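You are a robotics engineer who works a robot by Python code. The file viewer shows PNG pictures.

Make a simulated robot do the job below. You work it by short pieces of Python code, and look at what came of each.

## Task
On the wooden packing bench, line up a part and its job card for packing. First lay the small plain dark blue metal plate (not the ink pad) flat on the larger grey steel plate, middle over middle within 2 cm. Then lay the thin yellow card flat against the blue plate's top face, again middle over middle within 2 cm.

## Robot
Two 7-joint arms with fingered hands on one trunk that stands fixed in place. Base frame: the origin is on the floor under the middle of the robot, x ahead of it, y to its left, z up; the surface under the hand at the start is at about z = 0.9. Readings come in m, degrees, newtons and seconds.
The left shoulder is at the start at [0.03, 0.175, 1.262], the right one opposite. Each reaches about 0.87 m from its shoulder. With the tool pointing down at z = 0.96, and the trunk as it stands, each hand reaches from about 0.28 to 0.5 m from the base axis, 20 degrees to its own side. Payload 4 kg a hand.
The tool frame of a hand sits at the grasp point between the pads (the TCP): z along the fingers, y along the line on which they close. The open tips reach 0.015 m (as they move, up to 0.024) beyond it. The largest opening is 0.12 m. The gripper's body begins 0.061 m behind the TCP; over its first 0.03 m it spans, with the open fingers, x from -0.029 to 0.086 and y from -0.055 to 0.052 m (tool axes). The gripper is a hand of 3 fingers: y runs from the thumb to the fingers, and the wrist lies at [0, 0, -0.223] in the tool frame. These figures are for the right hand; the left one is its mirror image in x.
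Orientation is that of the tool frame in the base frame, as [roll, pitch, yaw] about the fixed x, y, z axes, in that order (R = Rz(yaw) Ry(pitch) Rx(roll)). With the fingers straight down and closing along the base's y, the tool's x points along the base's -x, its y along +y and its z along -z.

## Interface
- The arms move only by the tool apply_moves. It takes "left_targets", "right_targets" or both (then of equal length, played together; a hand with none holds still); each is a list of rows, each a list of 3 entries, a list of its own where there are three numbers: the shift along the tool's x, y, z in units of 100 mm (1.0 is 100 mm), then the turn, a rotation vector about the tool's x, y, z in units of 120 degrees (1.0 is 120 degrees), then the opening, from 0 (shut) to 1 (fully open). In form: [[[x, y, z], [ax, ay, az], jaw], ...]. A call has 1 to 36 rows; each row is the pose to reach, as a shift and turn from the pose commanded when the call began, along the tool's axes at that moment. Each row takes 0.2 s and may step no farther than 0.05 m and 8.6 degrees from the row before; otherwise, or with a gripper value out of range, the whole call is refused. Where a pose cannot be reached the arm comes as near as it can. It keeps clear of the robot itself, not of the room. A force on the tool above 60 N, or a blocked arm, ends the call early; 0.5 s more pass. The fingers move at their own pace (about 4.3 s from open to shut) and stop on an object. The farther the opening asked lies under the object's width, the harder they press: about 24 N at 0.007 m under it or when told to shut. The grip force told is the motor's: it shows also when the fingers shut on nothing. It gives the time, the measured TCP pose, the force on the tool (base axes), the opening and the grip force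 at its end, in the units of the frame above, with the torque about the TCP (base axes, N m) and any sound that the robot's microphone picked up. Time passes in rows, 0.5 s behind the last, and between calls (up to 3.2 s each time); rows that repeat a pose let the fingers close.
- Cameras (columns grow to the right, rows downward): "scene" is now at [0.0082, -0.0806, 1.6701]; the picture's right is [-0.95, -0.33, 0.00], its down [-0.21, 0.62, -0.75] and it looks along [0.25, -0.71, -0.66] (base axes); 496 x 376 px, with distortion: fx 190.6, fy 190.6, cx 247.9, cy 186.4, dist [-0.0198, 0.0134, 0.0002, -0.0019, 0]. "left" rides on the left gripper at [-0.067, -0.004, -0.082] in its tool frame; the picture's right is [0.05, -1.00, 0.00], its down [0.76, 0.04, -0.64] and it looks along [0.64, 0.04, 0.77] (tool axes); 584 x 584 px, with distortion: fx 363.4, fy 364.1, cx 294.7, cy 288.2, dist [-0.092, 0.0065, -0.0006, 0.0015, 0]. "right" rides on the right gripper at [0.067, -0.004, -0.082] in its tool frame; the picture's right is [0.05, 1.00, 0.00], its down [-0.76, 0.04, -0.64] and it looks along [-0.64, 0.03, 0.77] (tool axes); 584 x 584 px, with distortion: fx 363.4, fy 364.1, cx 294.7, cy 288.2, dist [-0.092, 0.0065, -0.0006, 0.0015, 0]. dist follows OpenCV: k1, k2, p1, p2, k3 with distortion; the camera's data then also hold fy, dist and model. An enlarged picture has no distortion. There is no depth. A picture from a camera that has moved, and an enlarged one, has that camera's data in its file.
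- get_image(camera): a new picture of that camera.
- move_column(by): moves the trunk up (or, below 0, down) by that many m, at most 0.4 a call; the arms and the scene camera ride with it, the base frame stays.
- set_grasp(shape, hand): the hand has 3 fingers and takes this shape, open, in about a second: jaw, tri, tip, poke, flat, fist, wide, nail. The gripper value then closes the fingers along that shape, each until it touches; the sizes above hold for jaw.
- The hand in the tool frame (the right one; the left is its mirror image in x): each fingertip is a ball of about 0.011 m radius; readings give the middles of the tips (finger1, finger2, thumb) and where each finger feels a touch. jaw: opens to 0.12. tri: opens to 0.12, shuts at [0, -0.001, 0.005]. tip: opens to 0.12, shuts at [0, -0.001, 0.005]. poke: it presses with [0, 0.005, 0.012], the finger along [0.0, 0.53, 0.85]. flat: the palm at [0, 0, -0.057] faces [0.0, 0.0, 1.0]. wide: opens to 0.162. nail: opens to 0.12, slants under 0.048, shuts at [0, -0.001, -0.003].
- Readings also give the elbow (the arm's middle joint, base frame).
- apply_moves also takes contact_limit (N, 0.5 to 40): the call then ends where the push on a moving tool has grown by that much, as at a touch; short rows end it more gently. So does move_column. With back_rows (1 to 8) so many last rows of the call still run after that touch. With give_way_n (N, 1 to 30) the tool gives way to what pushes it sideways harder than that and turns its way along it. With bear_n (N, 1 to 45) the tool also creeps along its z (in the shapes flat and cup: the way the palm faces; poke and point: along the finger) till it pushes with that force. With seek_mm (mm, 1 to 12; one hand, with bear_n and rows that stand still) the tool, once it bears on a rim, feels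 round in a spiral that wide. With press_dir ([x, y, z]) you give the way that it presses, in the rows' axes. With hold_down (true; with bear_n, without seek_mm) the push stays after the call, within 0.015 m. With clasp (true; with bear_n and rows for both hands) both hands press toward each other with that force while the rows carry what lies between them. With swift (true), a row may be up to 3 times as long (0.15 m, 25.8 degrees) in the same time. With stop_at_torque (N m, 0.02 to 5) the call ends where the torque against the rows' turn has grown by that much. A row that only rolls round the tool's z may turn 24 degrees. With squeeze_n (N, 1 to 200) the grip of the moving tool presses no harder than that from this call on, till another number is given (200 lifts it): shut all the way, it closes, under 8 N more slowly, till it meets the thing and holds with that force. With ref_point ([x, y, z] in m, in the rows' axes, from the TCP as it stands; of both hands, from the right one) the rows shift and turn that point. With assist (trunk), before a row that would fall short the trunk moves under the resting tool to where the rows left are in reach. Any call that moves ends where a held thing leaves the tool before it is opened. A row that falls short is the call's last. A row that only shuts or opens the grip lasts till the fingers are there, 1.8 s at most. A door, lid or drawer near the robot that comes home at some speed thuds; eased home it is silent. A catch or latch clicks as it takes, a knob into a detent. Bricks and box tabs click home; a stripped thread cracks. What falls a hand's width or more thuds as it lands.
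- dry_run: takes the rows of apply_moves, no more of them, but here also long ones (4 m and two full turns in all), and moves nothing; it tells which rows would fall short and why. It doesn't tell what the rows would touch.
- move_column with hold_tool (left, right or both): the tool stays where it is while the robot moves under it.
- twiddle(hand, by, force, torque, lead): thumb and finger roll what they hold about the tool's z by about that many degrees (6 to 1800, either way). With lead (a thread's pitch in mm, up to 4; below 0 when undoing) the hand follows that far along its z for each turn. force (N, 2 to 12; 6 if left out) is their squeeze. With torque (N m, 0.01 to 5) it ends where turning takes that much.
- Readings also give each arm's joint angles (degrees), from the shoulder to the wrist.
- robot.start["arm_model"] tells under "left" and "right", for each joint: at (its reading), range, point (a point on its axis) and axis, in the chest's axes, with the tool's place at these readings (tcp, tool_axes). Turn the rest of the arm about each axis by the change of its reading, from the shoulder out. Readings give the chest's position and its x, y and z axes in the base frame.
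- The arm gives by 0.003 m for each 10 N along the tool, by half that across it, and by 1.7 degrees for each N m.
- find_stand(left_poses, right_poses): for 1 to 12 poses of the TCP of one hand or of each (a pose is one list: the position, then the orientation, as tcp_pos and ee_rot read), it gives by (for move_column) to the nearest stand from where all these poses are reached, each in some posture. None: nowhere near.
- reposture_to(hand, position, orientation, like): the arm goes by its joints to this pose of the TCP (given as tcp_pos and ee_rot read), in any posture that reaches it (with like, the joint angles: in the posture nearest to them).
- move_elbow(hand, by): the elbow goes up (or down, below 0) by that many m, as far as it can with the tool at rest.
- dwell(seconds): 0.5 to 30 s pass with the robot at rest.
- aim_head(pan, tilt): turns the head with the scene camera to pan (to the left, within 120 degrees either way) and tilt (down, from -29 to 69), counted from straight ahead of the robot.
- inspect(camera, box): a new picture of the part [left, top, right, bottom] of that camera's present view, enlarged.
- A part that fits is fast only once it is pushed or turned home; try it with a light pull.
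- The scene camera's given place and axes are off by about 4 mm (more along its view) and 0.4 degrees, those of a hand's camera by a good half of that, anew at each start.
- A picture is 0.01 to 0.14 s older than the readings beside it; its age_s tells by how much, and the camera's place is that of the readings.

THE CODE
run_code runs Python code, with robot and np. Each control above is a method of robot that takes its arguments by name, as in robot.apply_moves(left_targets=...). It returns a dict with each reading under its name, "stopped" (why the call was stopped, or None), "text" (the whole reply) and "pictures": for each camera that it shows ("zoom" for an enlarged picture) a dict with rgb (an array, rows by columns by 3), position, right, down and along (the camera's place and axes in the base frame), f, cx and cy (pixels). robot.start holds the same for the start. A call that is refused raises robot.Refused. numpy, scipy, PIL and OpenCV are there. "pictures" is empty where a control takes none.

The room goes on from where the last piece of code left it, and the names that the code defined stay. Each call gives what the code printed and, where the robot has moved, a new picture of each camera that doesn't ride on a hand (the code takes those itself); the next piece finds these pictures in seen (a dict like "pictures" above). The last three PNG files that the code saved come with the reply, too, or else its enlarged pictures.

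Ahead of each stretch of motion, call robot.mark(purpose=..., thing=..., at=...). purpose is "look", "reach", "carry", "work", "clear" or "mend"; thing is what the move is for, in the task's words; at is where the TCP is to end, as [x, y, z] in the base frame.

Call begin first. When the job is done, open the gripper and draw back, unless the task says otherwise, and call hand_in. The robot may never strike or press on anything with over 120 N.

Request:
begin()

```text
The code runs in /workdir/runs/start0.
t: 0.0
left_tcp_pos: [0.5116, -0.0666, 1.192]
left_ee_rot: [-180.0, 0.0, -180.0]
left_ft_force: [0.3, -0.8, 0.3]
left_ft_torque: [-0.02, -0.01, -0.01]
left_finger_gap: 0.1197
left_finger_force: 0.0
left_shape: jaw
left_fingertips: [[-0.015, 0.071, 0.0049], [0.0153, 0.0712, 0.005], [0.0001, -0.072, 0.0028]]
left_joint angles: [-40.1, 50.2, -17.7, 72.4, -4.5, 68.2, 119.5]
left_elbow: [0.2499, 0.078, 1.4948]
right_tcp_pos: [0.1521, -0.5421, 1.1862]
right_ee_rot: [180.0, 0.0, 180.0]
right_ft_force: [-0.3, -0.4, 0.0]
right_ft_torque: [0.02, 0.02, 0.0]
right_finger_gap: 0.1198
right_finger_force: 0.1
right_shape: jaw
right_fingertips: [[0.0149, 0.0698, 0.0051], [-0.015, 0.0701, 0.0051], [0.0002, -0.0721, 0.0027]]
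right_joint angles: [-6.9, -9.7, -67.2, 112.9, -22.7, 54.8, -140.8]
right_elbow: [-0.0074, -0.3239, 1.5584]
trunk travel left (down, up): [-0.323, 0.217]
chest position: [0.001, 0.0002, 1.2627]
chest axes: [[1.0, -0.0002, -0.0003], [0.0002, 1.0, 0.0001], [0.0003, -0.0001, 1.0]]
head pan, tilt: [-71.0, 41.2]
at 0 s; pictures: scene
```

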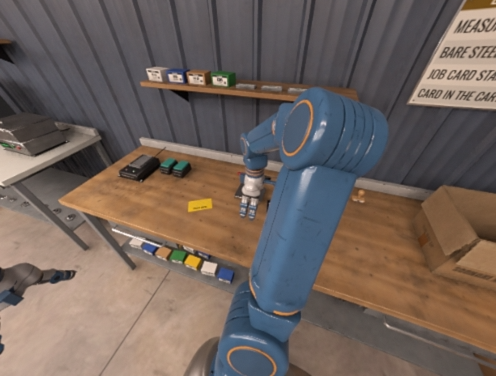

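```python
from PIL import Image
import cv2, json
def save(p,name,scale=1):
    im=Image.fromarray(np.asarray(p['rgb']).astype(np.uint8))
    if scale!=1: im=im.resize((int(im.width*scale),int(im.height*scale)),Image.LANCZOS)
    im.save(name)
print(robot.start.keys())
print(robot.start['arm_model'])
r=robot.get_image(camera='right'); R0=r['pictures']['right']; save(R0,'r0.png',1.5)
print({k:v for k,v in R0.items() if k!='rgb'})
r=robot.inspect(camera='scene',box=[100,120,300,270]); Z0=r['pictures']['zoom']; save(Z0,'z0.png')
print({k:v for k,v in Z0.items() if k!='rgb'}, Z0['rgb'].shape)
r=robot.get_image(camera='scene'); S0=r['pictures']['scene']; save(S0,'s0.png',2)
print({k:v for k,v in S0.items() if k!='rgb'})
```

```text
dict_keys(['stopped', 'text', 't', 'left_tcp_pos', 'left_ee_rot', 'left_ft_force', 'left_ft_torque', 'left_finger_gap', 'left_finger_force', 'left_shape', 'left_fingertips', 'left_joint angles', 'left_elbow', 'right_tcp_pos', 'right_ee_rot', 'right_ft_force', 'right_ft_torque', 'right_finger_gap', 'right_finger_force', 'right_shape', 'right_fingertips', 'right_joint angles', 'right_elbow', 'trunk travel left (down, up)', 'chest position', 'chest axes', 'head pan, tilt', 'pictures', 'arm_model'])
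{'left': {'at': [-40.12, 50.24, -17.69, 72.43, -4.53, 68.2, 119.48], 'range': [[-129.0, 129.0], [-84.0, 118.0], [-147.0, 147.0], [2.0, 147.0], [-164.0, 164.0], [-115.0, 115.0], [-172.0, 172.0]], 'point': [[0.0297, 0.1202, -0.1501], [0.0297, 0.1751, 0.0002], [0.0883, 0.1505, 0.0772], [0.249, 0.0788, 0.234], [0.3415, 0.0297, 0.2309], [0.5104, -0.0658, 0.1535], [0.5104, -0.0658, 0.0835]], 'axis': [[-0.0003, 0.343, 0.9394], [0.6445, 0.7183, -0.2621], [-0.5876, 0.246, -0.7709], [0.4653, 0.8821, -0.0732], [-0.8085, 0.4572, 0.3705], [0.4923, 0.8704, 0.0001], [-0.0008, 0.0003, 1.0]], 'slides': [False, False, False, False, False, False, False], 'tcp': [0.5106, -0.0658, -0.0691], 'tool_axes': [[-1.0, 0.0003, -0.0008], [0.0003, 1.0, -0.0003], [0.0008, -0.0003, -1.0]]}, 'right': {'at': [-6.9, -9.71, -67.17, 112.93, -22.71, 54.85, -140.79], 'range': [[-129.0, 129.0], [-84.0, 118.0], [-147.0, 147.0], [2.0, 147.0], [-164.0, 164.0], [-115.0, 115.0], [-172.0, 172.0]], 'point': [[0.0297, -0.1201, -0.1501], [0.0297, -0.1749, 0.0002], [0.0129, -0.2106, 0.092], [-0.0085, -0.3239, 0.2975], [0.0436, -0.4098, 0.2681], [0.1517, -0.5421, 0.1479], [0.1517, -0.5421, 0.0779]], 'axis': [[0.0003, 0.3429, -0.9394], [-0.1202, 0.9326, 0.3403], [-0.1678, -0.357, 0.9189], [0.8552, 0.4111, 0.3158], [0.5171, -0.6335, -0.5756], [0.7748, 0.6323, 0.0002], [0.0002, 0.0, -1.0]], 'slides': [False, False, False, False, False, False, False], 'tcp': [0.1517, -0.5421, -0.0747], 'tool_axes': [[-1.0, -0.0001, -0.0002], [-0.0001, 1.0, 0.0], [0.0002, 0.0, -1.0]]}}
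{'position': array([ 0.0844, -0.5446,  1.2706]), 'right': array([-0.0537,  0.9985,  0.    ]), 'down': array([0.7647, 0.0411, 0.6431]), 'along': array([ 0.6421,  0.0345, -0.7658]), 'f': 363.4, 'cx': 294.7, 'cy': 288.2, 'fy': 364.1, 'dist': array([-0.092 ,  0.0065, -0.0006,  0.0015,  0.    ]), 'model': 'radial', 'age_s': 0.032}
{'position': array([ 0.0082, -0.0806,  1.6701]), 'right': array([-9.454e-01, -3.259e-01,  2.000e-04]), 'down': array([-0.2147,  0.6223, -0.7527]), 'along': array([ 0.2451, -0.7117, -0.6583]), 'f': 471.0, 'cx': 366.3, 'cy': 166.1, 'age_s': 0.036} (375, 496, 3)
{'position': array([ 0.0082, -0.0806,  1.6701]), 'right': array([-9.454e-01, -3.259e-01,  2.000e-04]), 'down': array([-0.2147,  0.6223, -0.7527]), 'along': array([ 0.2451, -0.7117, -0.6583]), 'f': 190.6, 'cx': 247.9, 'cy': 186.4, 'fy': 190.6, 'dist': array([-0.0198,  0.0134,  0.0002, -0.0019,  0.    ]), 'model': 'radial', 'age_s': 0.036}
at 0 s; pictures: r0.png, z0.png, s0.png
```

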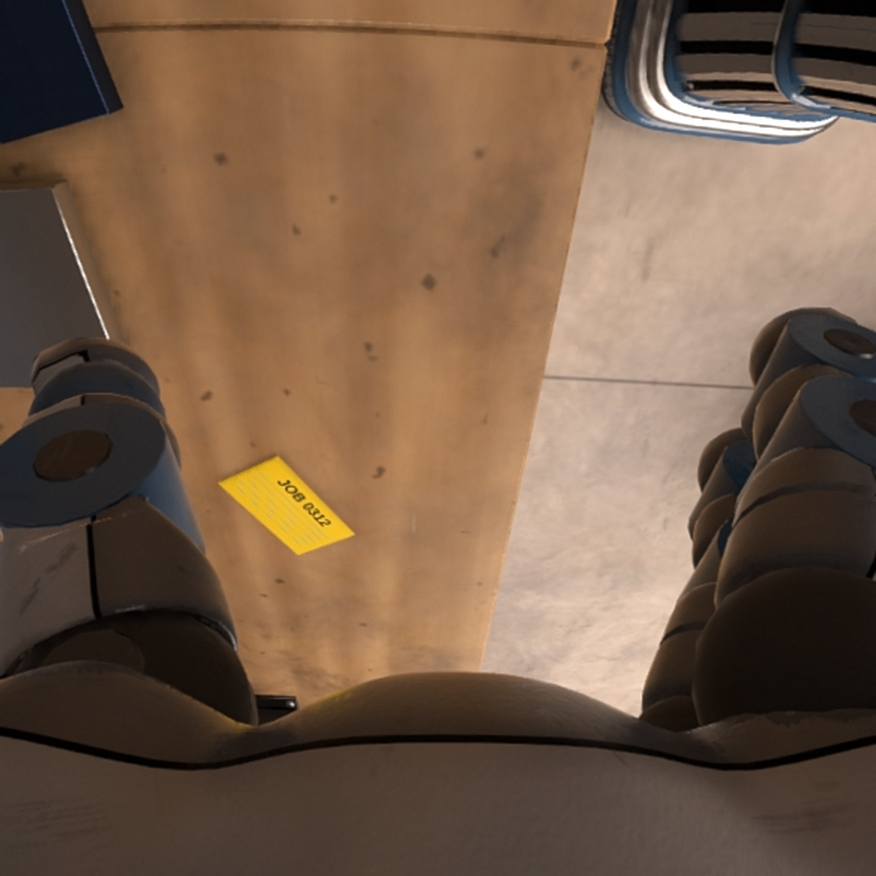

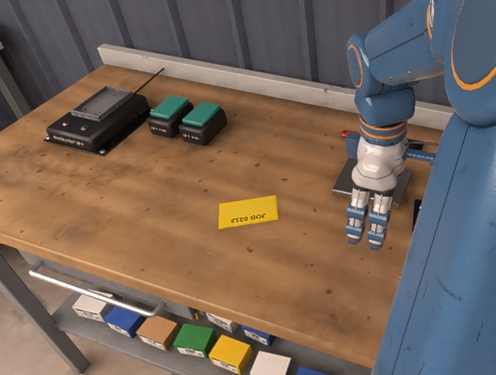

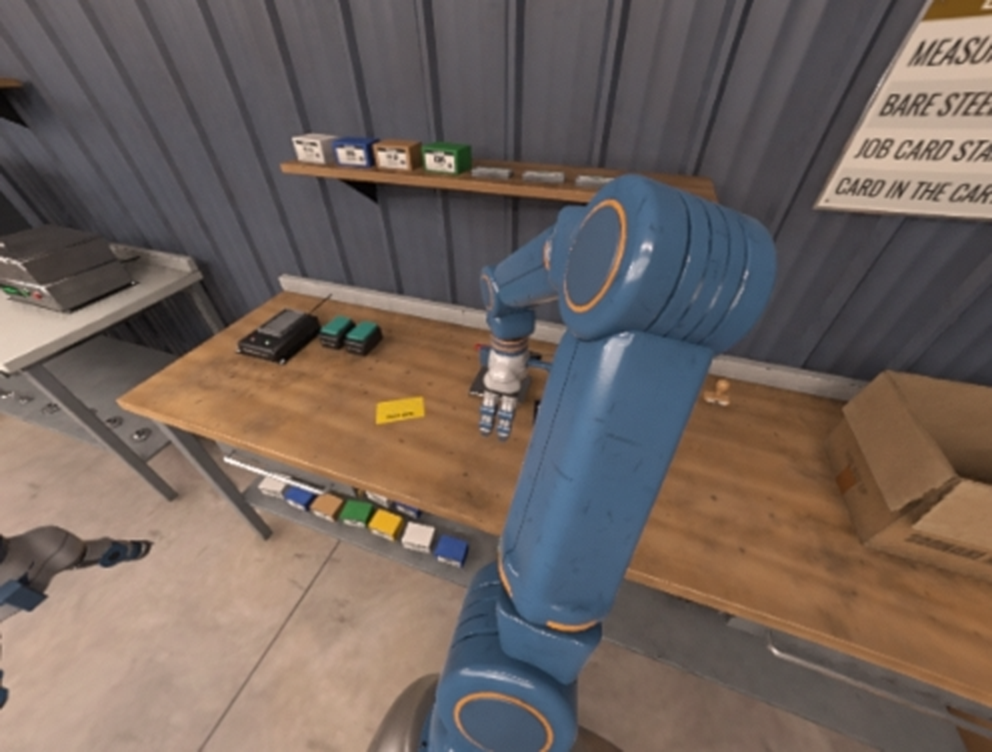

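```python
def ray(p,u,v):
    f=p['f']; fy=p.get('fy',f)
    if 'dist' in p:
        K=np.array([[f,0,p['cx']],[0,fy,p['cy']],[0,0,1.]])
        xy=cv2.undistortPointsIter(np.array([[[u,v]]],float),K,np.array(p['dist'],float),None,None,(3,100,1e-9))[0,0]
    else: xy=[(u-p['cx'])/f,(v-p['cy'])/fy]
    d=np.array(p['along'])+xy[0]*np.array(p['right'])+xy[1]*np.array(p['down'])
    return np.array(p['position']),d/np.linalg.norm(d)
def hit(p,u,v,z):
    o,d=ray(p,u,v); return o+d*(z-o[2])/d[2]
def tri(*obs):
    A=np.zeros((3,3));b=np.zeros(3);rs=[]
    for p,u,v in obs:
        o,d=ray(p,u,v);M=np.eye(3)-np.outer(d,d);A+=M;b+=M@o;rs.append((o,M))
    x=np.linalg.solve(A,b); return x,[np.linalg.norm(M@(x-o)) for o,M in rs]
def proj(p,X):
    q=np.array(X)-p['position']; x=q@p['right']/(q@p['along']); y=q@p['down']/(q@p['along'])
    if 'dist' in p:
        k1,k2,p1,p2,k3=p['dist']; r2=x*x+y*y; s=1+k1*r2+k2*r2*r2
        x,y=x*s+2*p1*x*y+p2*(r2+2*x*x), y*s+p1*(r2+2*y*y)+2*p2*x*y
    return np.array([p['cx']+p['f']*x,p['cy']+p.get('fy',p['f'])*y])
np.set_printoptions(precision=4,suppress=True)
def zoom(cam,box,name,scale=1.5):
    z=robot.inspect(camera=cam,box=box)['pictures']['zoom']; save(z,name,scale); return z
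Za=zoom('scene',[178,190,222,223],'za.png',2)
Zb=zoom('right',[135,280,245,390],'zb.png',1.5)
Zc=zoom('scene',[220,160,300,220],'zc.png',2)
for nm,uv in dict(b1=(123,107),b2=(90,0),b3=(0,140),g1=(67,182),g2=(0,388),g3=(110,338),e1=(610,50),e2=(482,670)).items():
    print(nm,hit(R0,uv[0]/1.5,uv[1]/1.5,0.9))
```

```text
b1 [ 0.1429 -0.7404  0.9   ]
b2 [ 0.0846 -0.7468  0.9   ]
b3 [ 0.1606 -0.8327  0.9   ]
g1 [ 0.1889 -0.7932  0.9   ]
g2 [ 0.3653 -0.9237  0.9   ]
g3 [ 0.311  -0.8001  0.9   ]
e1 [ 0.1018 -0.4465  0.9   ]
e2 [ 0.8382 -0.4467  0.9   ]
at 0 s; pictures: za.png, zb.png, zc.png
```

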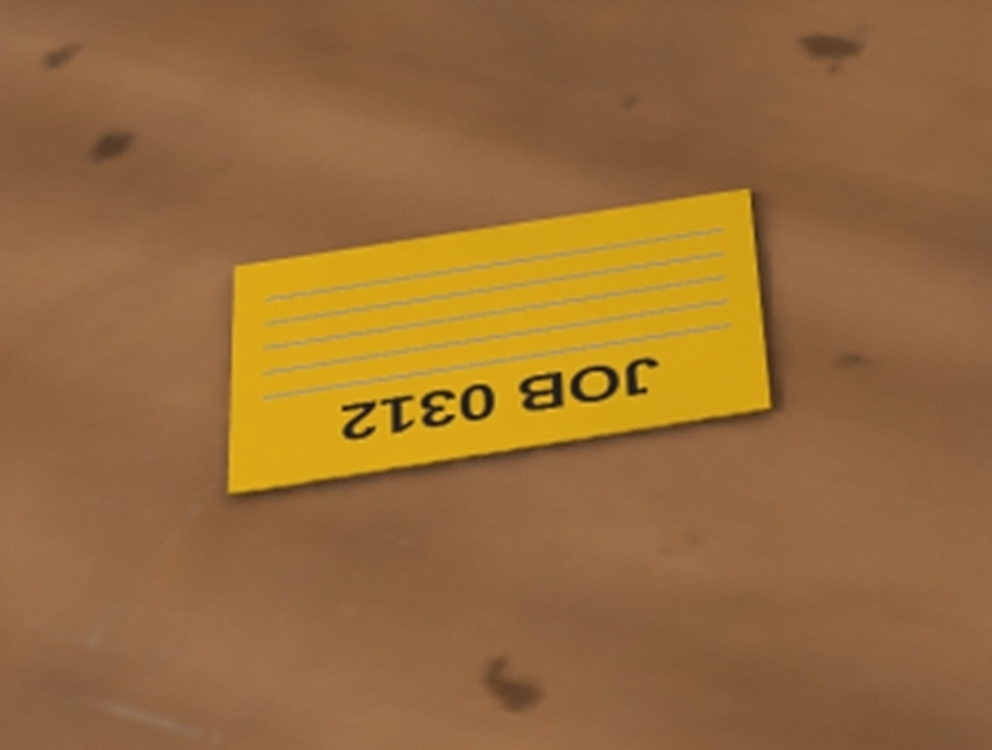

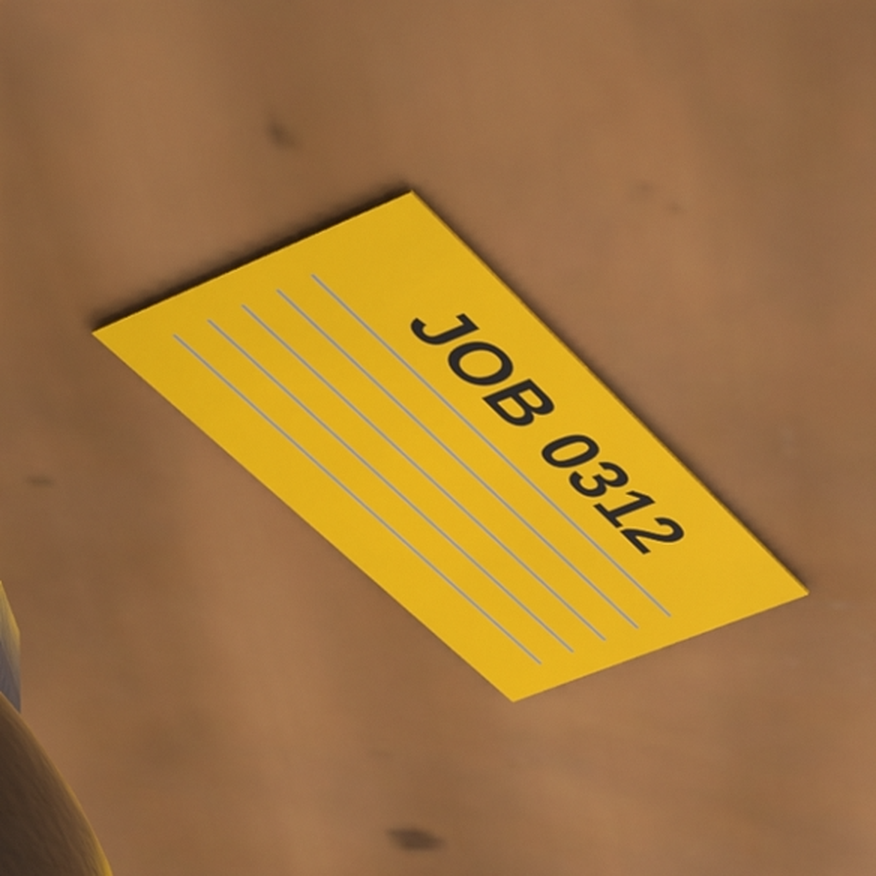

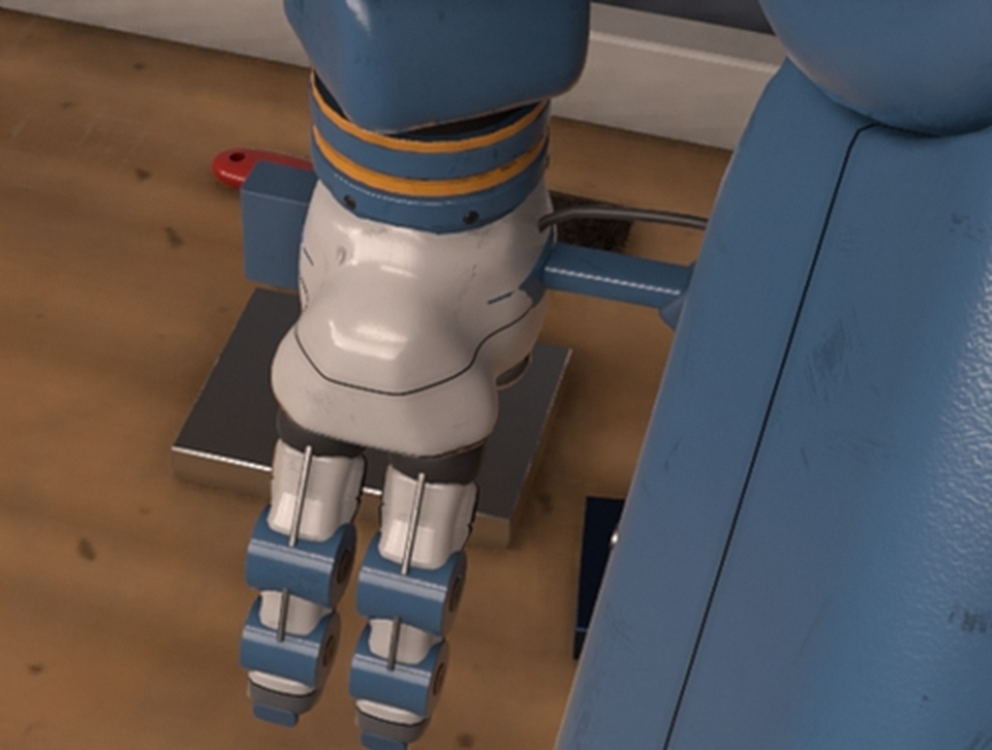

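```python
def S(u,v,s): return ((u+0.5)/s-0.5,(v+0.5)/s-0.5)
pairs=[((750,188),(92,331)),((771,407),(412,191)),((228,493),(808,592)),((235,267),(513,701)),((513,688),(None)),]
for a,b in pairs[:4]:
    print(tri((Za,*S(*a,2)),(Zb,*S(*b,1.5))))
print(tri((Za,*S(112,146,2)),(Zb,*S(414,839,1.5))))
print(tri((Za,*S(850,359,2)),(Zb,*S(279,133,1.5))))
print(tri((Za,*S(832,46,2)),(R0,*S(207,396,1.5))))
print(tri((Za,*S(514,688,2)),(R0,*S(379,472,1.5))))
Zd=zoom('right',[0,0,110,110],'zd.png',1.5)
Ze=zoom('right',[0,110,160,270],'ze.png',1.5)
Zf=zoom('scene',[396,0,496,115],'zf.png',1.5)
```

```text
(array([ 0.4504, -0.7332,  0.9185]), [np.float64(0.0013135871226848347), np.float64(0.001313587122684608)])
(array([ 0.4137, -0.6713,  0.9166]), [np.float64(0.002132373403617988), np.float64(0.0021323734036181844)])
(array([ 0.5235, -0.6095,  0.9118]), [np.float64(0.00208060896144895), np.float64(0.0020806089614489277)])
(array([ 0.5603, -0.672 ,  0.9136]), [np.float64(0.001668768710364483), np.float64(0.0016687687103644389)])
(array([ 0.6147, -0.7007,  0.911 ]), [np.float64(0.0013638426508330351), np.float64(0.0013638426508332598)])
(array([ 0.404 , -0.6931,  0.9142]), [np.float64(0.001891382508668877), np.float64(0.0018913825086690507)])
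(array([ 0.4089, -0.7517,  0.9123]), [np.float64(0.044052002715007026), np.float64(0.044052002715007)])
(array([ 0.4339, -0.5825,  0.9096]), [np.float64(0.002991048625861773), np.float64(0.002991048625861787)])
at 0 s; pictures: zd.png, ze.png, zf.png
```

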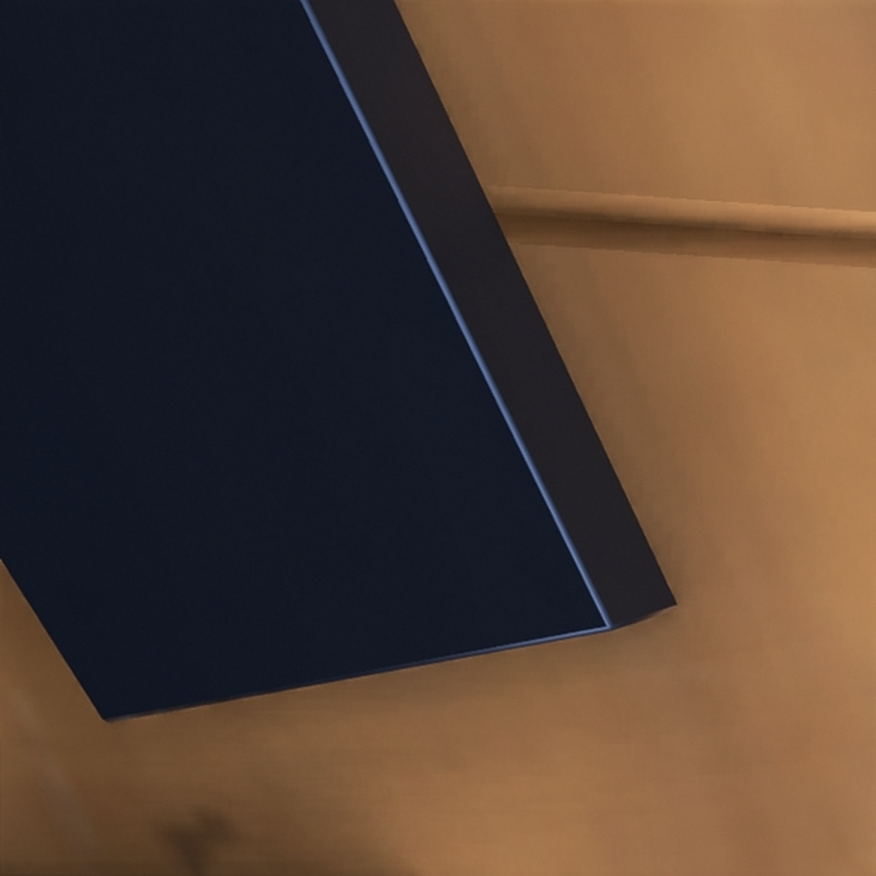

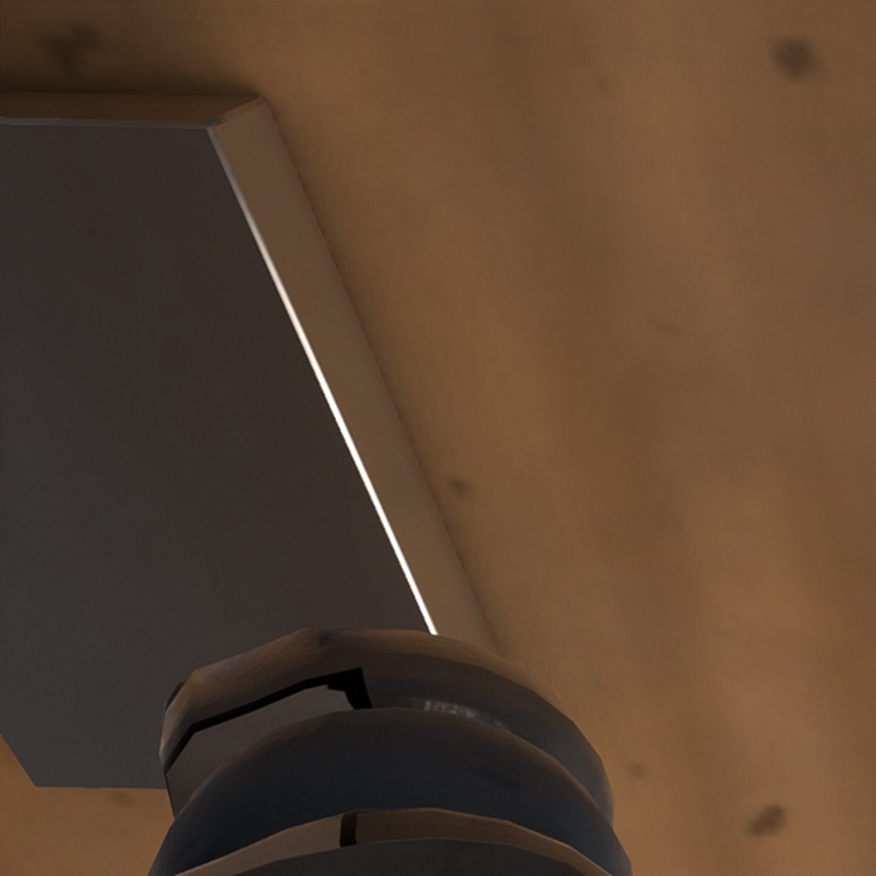

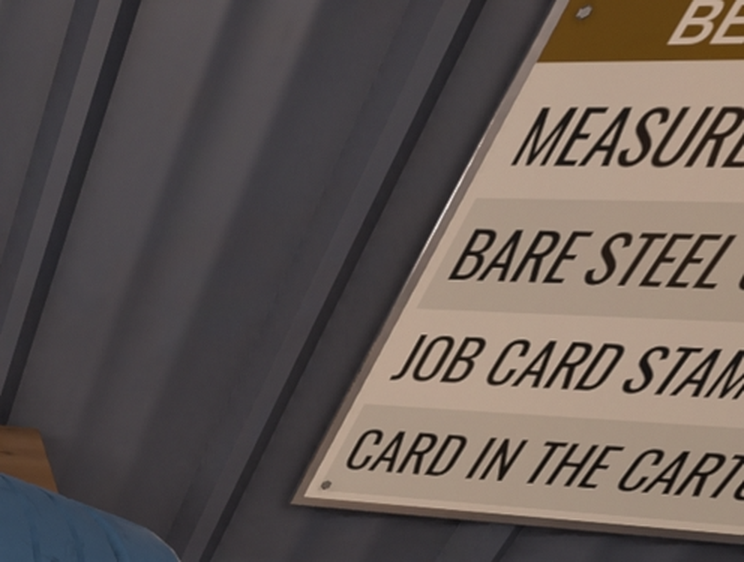

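```python
for zb in (0.90,0.91):
    print('zb',zb)
    P=hit(Zd,*S(677,603,1.5),zb); print('blue bottom corner',P)
    for h in (0.008,0.01,0.012,0.014,0.016): print(h,hit(Zd,*S(608,627,1.5),zb+h),hit(Zd,*S(105,719,1.5),zb+h),hit(Zd,*S(305,0,1.5),zb+h),hit(Zd,*S(0,560,1.5),zb+h))
    P=hit(Ze,*S(265,95,1.5),zb); print('grey bottom corner',P)
    for h in (0.012,0.016,0.02): print(h,hit(Ze,*S(211,126,1.5),zb+h),hit(Ze,*S(35,786,1.5),zb+h),hit(Ze,*S(434,632,1.5),zb+h))
    print('scene grey',[hit(Zc,*S(*uv,2),zb+0.016) for uv in [(172,447),(512,518),(572,348),(255,289)]])
    print('scene blue',[hit(Zc,*S(*uv,2),zb+0.012) for uv in [(586,497),(575,630)]])
    print('card',[hit(Zb,*S(*b,1.5),zb+0.001) for a,b in pairs[:4]])
    print('card',[hit(Za,*S(*a,2),zb+0.001) for a,b in pairs[:4]])
print(tri((Zc,*S(512,518,2)),(Ze,*S(211,126,1.5))))
print(tri((Zc,*S(509,548,2)),(Ze,*S(265,95,1.5))))
print(tri((Zc,*S(586,497,2)),(Zd,*S(105,719,1.5))))
print(tri((Zc,*S(575,630,2)),(Zd,*S(608,627,1.5))))
print(tri((Zc,*S(574,657,2)),(Zd,*S(677,603,1.5))))
Zg=zoom('right',[165,295,200,330],'zg.png',1.5)
Zh=zoom('scene',[232,200,264,224],'zh.png',2)
r=robot.get_image(camera='left'); L0=r['pictures']['left']; save(L0,'l0.png',1.5)
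```

```text
zb 0.9
blue bottom corner [ 0.1429 -0.7399  0.9   ]
0.008 [ 0.1452 -0.7468  0.908 ] [ 0.1613 -0.8264  0.908 ] [ 0.0785 -0.7598  0.908 ] [ 0.1415 -0.831   0.908 ]
0.01 [ 0.1449 -0.7457  0.91  ] [ 0.1609 -0.8249  0.91  ] [ 0.0785 -0.7586  0.91  ] [ 0.1412 -0.8294  0.91  ]
0.012 [ 0.1445 -0.7446  0.912 ] [ 0.1604 -0.8233  0.912 ] [ 0.0785 -0.7574  0.912 ] [ 0.1409 -0.8278  0.912 ]
0.014 [ 0.1442 -0.7435  0.914 ] [ 0.16   -0.8218  0.914 ] [ 0.0786 -0.7563  0.914 ] [ 0.1406 -0.8263  0.914 ]
0.016 [ 0.1439 -0.7423  0.916 ] [ 0.1596 -0.8202  0.916 ] [ 0.0786 -0.7551  0.916 ] [ 0.1402 -0.8247  0.916 ]
grey bottom corner [ 0.1865 -0.7918  0.9   ]
0.012 [ 0.1896 -0.7969  0.912 ] [ 0.3554 -0.9131  0.912 ] [ 0.3036 -0.7934  0.912 ]
0.016 [ 0.1884 -0.7941  0.916 ] [ 0.3524 -0.909   0.916 ] [ 0.3011 -0.7906  0.916 ]
0.02 [ 0.1872 -0.7913  0.92  ] [ 0.3494 -0.9049  0.92  ] [ 0.2987 -0.7879  0.92  ]
scene grey [array([ 0.3378, -0.7933,  0.916 ]), array([ 0.1775, -0.8005,  0.916 ]), array([ 0.1816, -0.9197,  0.916 ]), array([ 0.3415, -0.9111,  0.916 ])]
scene blue [array([ 0.1504, -0.8279,  0.912 ]), array([ 0.1347, -0.749 ,  0.912 ])]
card [array([ 0.4702, -0.7439,  0.901 ]), array([ 0.4308, -0.6786,  0.901 ]), array([ 0.5396, -0.6128,  0.901 ]), array([ 0.5794, -0.6779,  0.901 ])]
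card [array([ 0.4596, -0.7468,  0.901 ]), array([ 0.4202, -0.6812,  0.901 ]), array([ 0.5288, -0.6149,  0.901 ]), array([ 0.5679, -0.6799,  0.901 ])]
zb 0.91
blue bottom corner [ 0.1413 -0.7346  0.91  ]
0.008 [ 0.1435 -0.7412  0.918 ] [ 0.1592 -0.8186  0.918 ] [ 0.0786 -0.7539  0.918 ] [ 0.1399 -0.8231  0.918 ]
0.01 [ 0.1432 -0.7401  0.92  ] [ 0.1587 -0.8171  0.92  ] [ 0.0787 -0.7527  0.92  ] [ 0.1396 -0.8215  0.92  ]
0.012 [ 0.1429 -0.739   0.922 ] [ 0.1583 -0.8155  0.922 ] [ 0.0787 -0.7515  0.922 ] [ 0.1393 -0.8199  0.922 ]
0.014 [ 0.1425 -0.7379  0.924 ] [ 0.1579 -0.814   0.924 ] [ 0.0787 -0.7503  0.924 ] [ 0.139  -0.8184  0.924 ]
0.016 [ 0.1422 -0.7368  0.926 ] [ 0.1575 -0.8124  0.926 ] [ 0.0787 -0.7491  0.926 ] [ 0.1387 -0.8168  0.926 ]
grey bottom corner [ 0.1837 -0.7852  0.91  ]
0.012 [ 0.1866 -0.7899  0.922 ] [ 0.3479 -0.9028  0.922 ] [ 0.2975 -0.7865  0.922 ]
0.016 [ 0.1855 -0.7871  0.926 ] [ 0.3449 -0.8987  0.926 ] [ 0.295  -0.7837  0.926 ]
0.02 [ 0.1843 -0.7843  0.93  ] [ 0.3418 -0.8946  0.93  ] [ 0.2926 -0.7809  0.93  ]
scene grey [array([ 0.3334, -0.7838,  0.926 ]), array([ 0.1753, -0.7909,  0.926 ]), array([ 0.1793, -0.9086,  0.926 ]), array([ 0.337 , -0.9001,  0.926 ])]
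scene blue [array([ 0.1486, -0.8181,  0.922 ]), array([ 0.133 , -0.7402,  0.922 ])]
card [array([ 0.4597, -0.7385,  0.911 ]), array([ 0.4214, -0.6749,  0.911 ]), array([ 0.5272, -0.611 ,  0.911 ]), array([ 0.566 , -0.6743,  0.911 ])]
card [array([ 0.4537, -0.7382,  0.911 ]), array([ 0.4148, -0.6734,  0.911 ]), array([ 0.522 , -0.6079,  0.911 ]), array([ 0.5606, -0.6721,  0.911 ])]
(array([ 0.1715, -0.7609,  0.9602]), [np.float64(0.003991731735881243), np.float64(0.003991731735881252)])
(array([ 0.1733, -0.7672,  0.9344]), [np.float64(0.0036820816506524597), np.float64(0.0036820816506523313)])
(array([ 0.1478, -0.7923,  0.9499]), [np.float64(0.004500318519831428), np.float64(0.004500318519831383)])
(array([ 0.1367, -0.7344,  0.9294]), [np.float64(0.004854702350843364), np.float64(0.004854702350843388)])
(array([ 0.1354, -0.7308,  0.9167]), [np.float64(0.004845159515175121), np.float64(0.004845159515175075)])
at 0 s; pictures: zg.png, zh.png, l0.png
```

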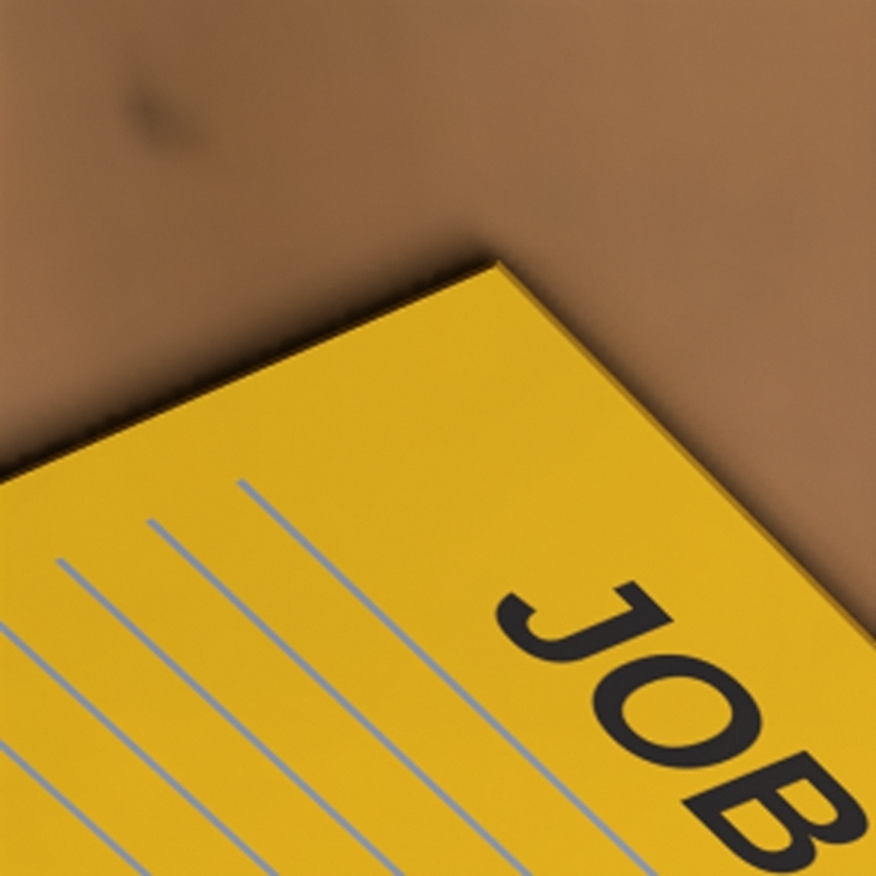

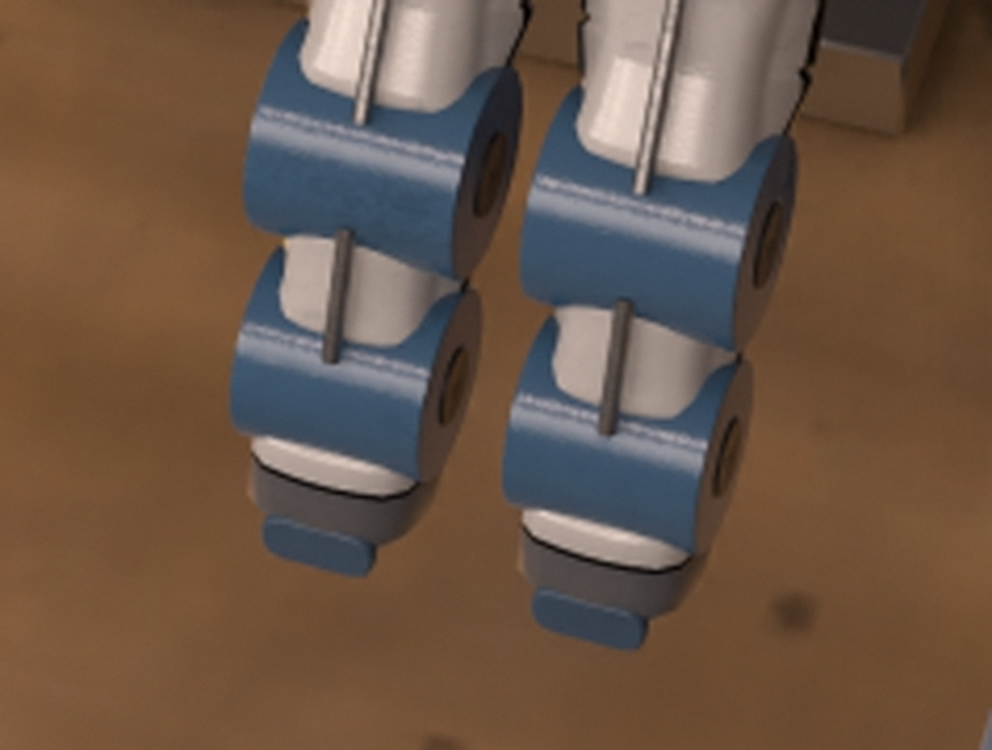

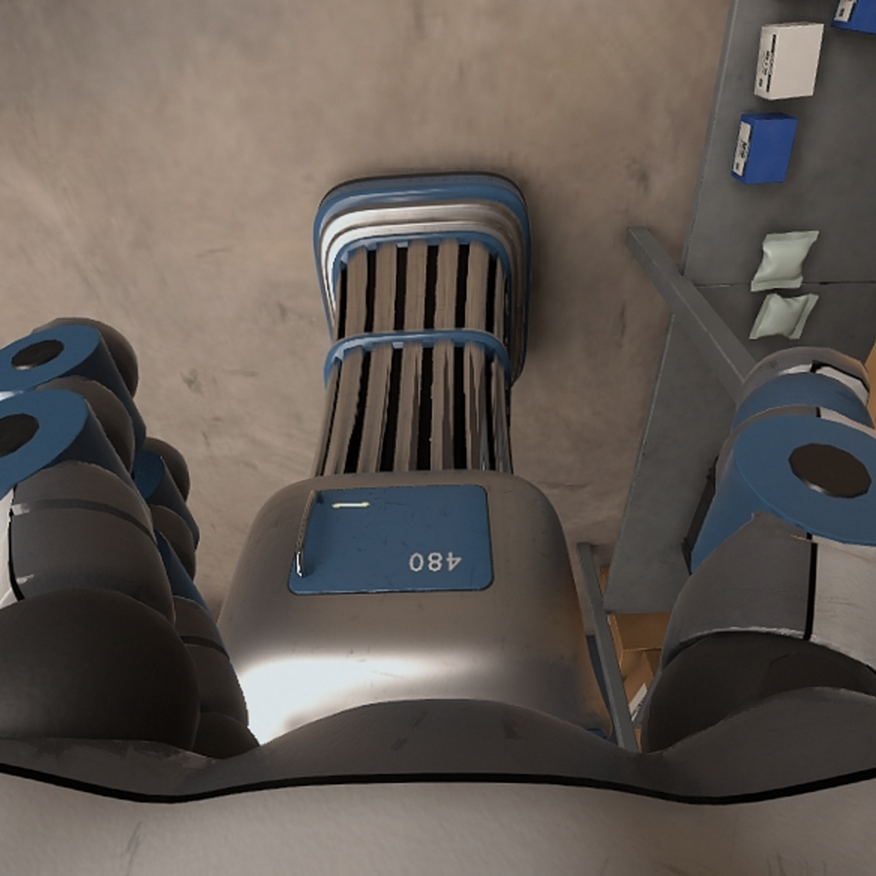

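```python
from scipy.spatial.transform import Rotation as Rot, Slerp
from scipy.optimize import least_squares
AM=robot.start['arm_model']['right']
def fk(q,chest=(0.001,0.0002,1.2627),allp=False):
    R=np.eye(3);t=np.zeros(3);pts=[]
    for i in range(7):
        a=np.array(AM['axis'][i]);a/=np.linalg.norm(a);p=np.array(AM['point'][i])
        pts.append(R@p+t+chest)
        Ri=Rot.from_rotvec(a*np.radians(q[i]-AM['at'][i])).as_matrix()
        t=t+R@(p-Ri@p);R=R@Ri
    P=R@np.array(AM['tcp'])+t+chest;Rt=R@np.array(AM['tool_axes']).T
    return (P,Rt,pts) if allp else (P,Rt)
def Rz(a): return Rot.from_euler('z',a,degrees=True).as_matrix()
def Ry(a): return Rot.from_euler('y',a,degrees=True).as_matrix()
def Rx(a): return Rot.from_euler('x',a,degrees=True).as_matrix()
def eul(R): return Rot.from_matrix(R).as_euler('xyz',degrees=True)
def mat(e): return Rot.from_euler('xyz',e,degrees=True).as_matrix()
def down(xaz,lean=0,roll=0):
    # tool x toward azimuth xaz; lean>0 tips the fingers toward -x of the tool
    return Rz(xaz)@Rx(180)@Ry(-lean)@Rx(roll)
print(down(100,20))
for lean in (12,15,18,20,23,26,30):
    for az in (92,105):
        R=down(az,lean); p=np.array([0.264,-0.846,0.937])-R[:,2]*0.006
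        r=robot.find_stand(right_poses=[list(p)+list(eul(R))]); print(lean,az,r['text'])
Zi=zoom('scene',[320,165,400,225],'zi.png',2)
Zj=zoom('scene',[90,205,250,300],'zj.png',2)
```

```text
[[-0.1632  0.9848  0.0594]
 [ 0.9254  0.1736 -0.3368]
 [-0.342   0.     -0.9397]]
12 92 by: None
12 105 by: None
15 92 by: None
15 105 by: None
18 92 by: None
18 105 by: None
20 92 by: None
20 105 by: None
23 92 by: None
23 105 by: None
26 92 by: None
26 105 by: -0.1
30 92 by: -0.1
30 105 by: -0.1
at 0 s; pictures: scene, zi.png, zj.png
```

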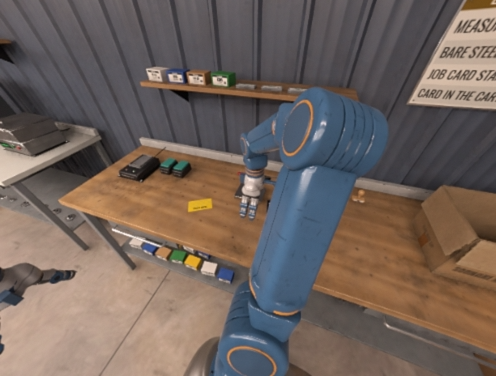

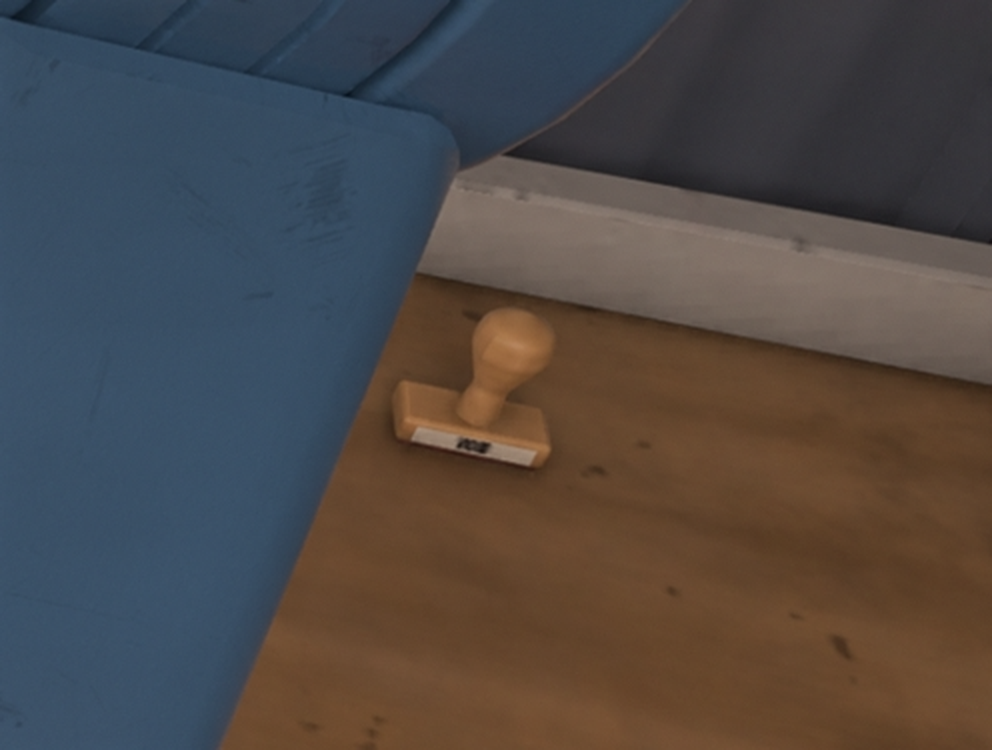

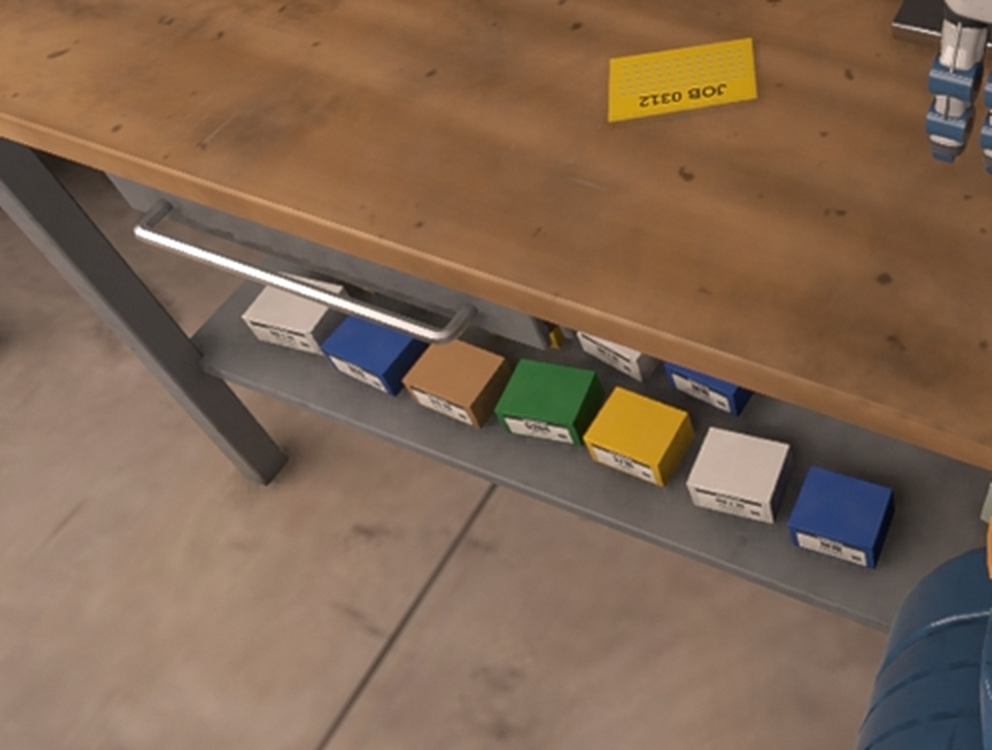

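```python
cur_p=np.array(robot.start['right_tcp_pos'],float); cur_R=mat(robot.start['right_ee_rot'])
def row(p,R,jaw,p0=None,R0_=None):
    p0=cur_p if p0 is None else p0; R0_=cur_R if R0_ is None else R0_
    return [list(map(float,R0_.T@(np.array(p)-p0)/0.1)),list(map(float,Rot.from_matrix(R0_.T@R).as_rotvec(degrees=True)/120)),float(jaw)]
for lean in (15,18,20,22,24,26):
    R=down(108,lean); p=np.array([0.264,-0.846,0.937+0.11])-R[:,2]*0.006
    w=p-R[:,2]*0.223
    r=robot.dry_run(right_targets=[row(p,R,1)]); print(lean,np.linalg.norm(w-[0.0307,-0.1747,1.263]),r['text'])
for e in (2,8,12,16,20,25,30,35,40,45,50):
    q=list(AM['at']);q[3]=e;P,Rt,pts=fk(q,allp=True);print(e,np.linalg.norm(pts[5]-pts[1]))
```

```text
15 0.6514491001461805 right hand would fall short: row 1 (row 1: the arm is stretched; short by 0.011 m and 2.0 degrees; no clear posture reaches the last pose from here; it does with the tool turned by [-14.0, -5.0, 0.0] degrees about the base axes; with assist the robot looks for a place from which the rows are in reach)
right fingertips at the last pose, as now bent (base frame): [[0.326, -0.81, 1.044], [0.335, -0.838, 1.052], [0.195, -0.868, 1.05]]
18 0.6399384230248165 every row is in reach
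right fingertips at the last pose, as now bent (base frame): [[0.326, -0.811, 1.044], [0.335, -0.838, 1.053], [0.195, -0.867, 1.05]]
20 0.6323806591627633 every row is in reach
right fingertips at the last pose, as now bent (base frame): [[0.326, -0.811, 1.043], [0.335, -0.838, 1.053], [0.195, -0.867, 1.05]]
22 0.6249306165213767 every row is in reach
right fingertips at the last pose, as now bent (base frame): [[0.326, -0.811, 1.043], [0.335, -0.837, 1.054], [0.195, -0.867, 1.05]]
24 0.6176014327101582 every row is in reach
right fingertips at the last pose, as now bent (base frame): [[0.326, -0.811, 1.042], [0.335, -0.837, 1.054], [0.195, -0.867, 1.05]]
26 0.610406549694246 every row is in reach
right fingertips at the last pose, as now bent (base frame): [[0.326, -0.811, 1.042], [0.335, -0.837, 1.055], [0.195, -0.867, 1.05]]
2 0.64112630065556
8 0.6434365181565694
12 0.6439986074492481
16 0.6437773097143225
20 0.6427728958348415
25 0.6404180856297025
30 0.6368461515182494
35 0.6320639258902699
40 0.6260805573575241
45 0.6189074943450157
50 0.6105584646409546
at 0 s; pictures: scene
```

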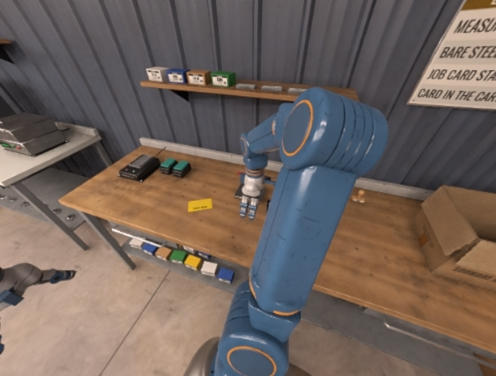

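```python
def tool_hit(p,u,v,x,P=cur_p,R=cur_R):
    o,d=ray(p,u,v);o=R.T@(o-P);d=R.T@d;return o+d*(x-o[0])/d[0]
for x in (0.026,0.028,0.030):
    print(x,tool_hit(R0,*S(850,342,1.5),x),tool_hit(R0,*S(885,428,1.5),x))
for x in (0.012,0.014,0.016): print(tool_hit(R0,*S(73,455,1.5),x))
for x in (0.026,0.028,0.030): print('scene',tool_hit(Zh,*S(728,460,2),x),tool_hit(Zh,*S(768,245,2),x))
print('nail',tool_hit(Zh,*S(588,640,2),0.015),tool_hit(Zh,*S(590,600,2),0.015))
print('handle',tri((Zj,*S(137,231,2)),(R0,*S(294,702,1.5))))
for z in (0.8,0.83): print(hit(Zj,*S(440,338,2),z),hit(Zj,*S(137,231,2),z))
Zk=zoom('right',[440,190,584,400],'zk.png',1.5)
Zl=zoom('right',[0,200,180,480],'zl.png',1.5)
Zm=zoom('scene',[0,250,90,360],'zm.png',2)
```

```text
0.026 [ 0.026   0.0706 -0.0058] [ 0.026   0.0611 -0.0298]
0.028 [ 0.028   0.0671 -0.0095] [ 0.028   0.058  -0.0324]
0.03 [ 0.03    0.0636 -0.0133] [ 0.03    0.055  -0.0351]
[ 0.012  -0.0552 -0.0268]
[ 0.014  -0.0533 -0.0289]
[ 0.016  -0.0514 -0.0309]
scene [0.026  0.0366 0.0336] [0.026  0.0234 0.0112]
scene [0.028  0.0438 0.0248] [0.028  0.0308 0.0028]
scene [0.03  0.051 0.016] [ 0.03    0.0383 -0.0056]
nail [0.015  0.0536 0.0504] [0.015  0.0531 0.0438]
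handle (array([ 0.8498, -0.5595,  0.9075]), [np.float64(0.1556009959034635), np.float64(0.15560099590346332)])
[ 0.5995 -0.4356  0.8   ] [ 0.9242 -0.4362  0.8   ]
[ 0.5791 -0.4234  0.83  ] [ 0.8926 -0.424   0.83  ]
at 0 s; pictures: zk.png, zl.png, zm.png
```

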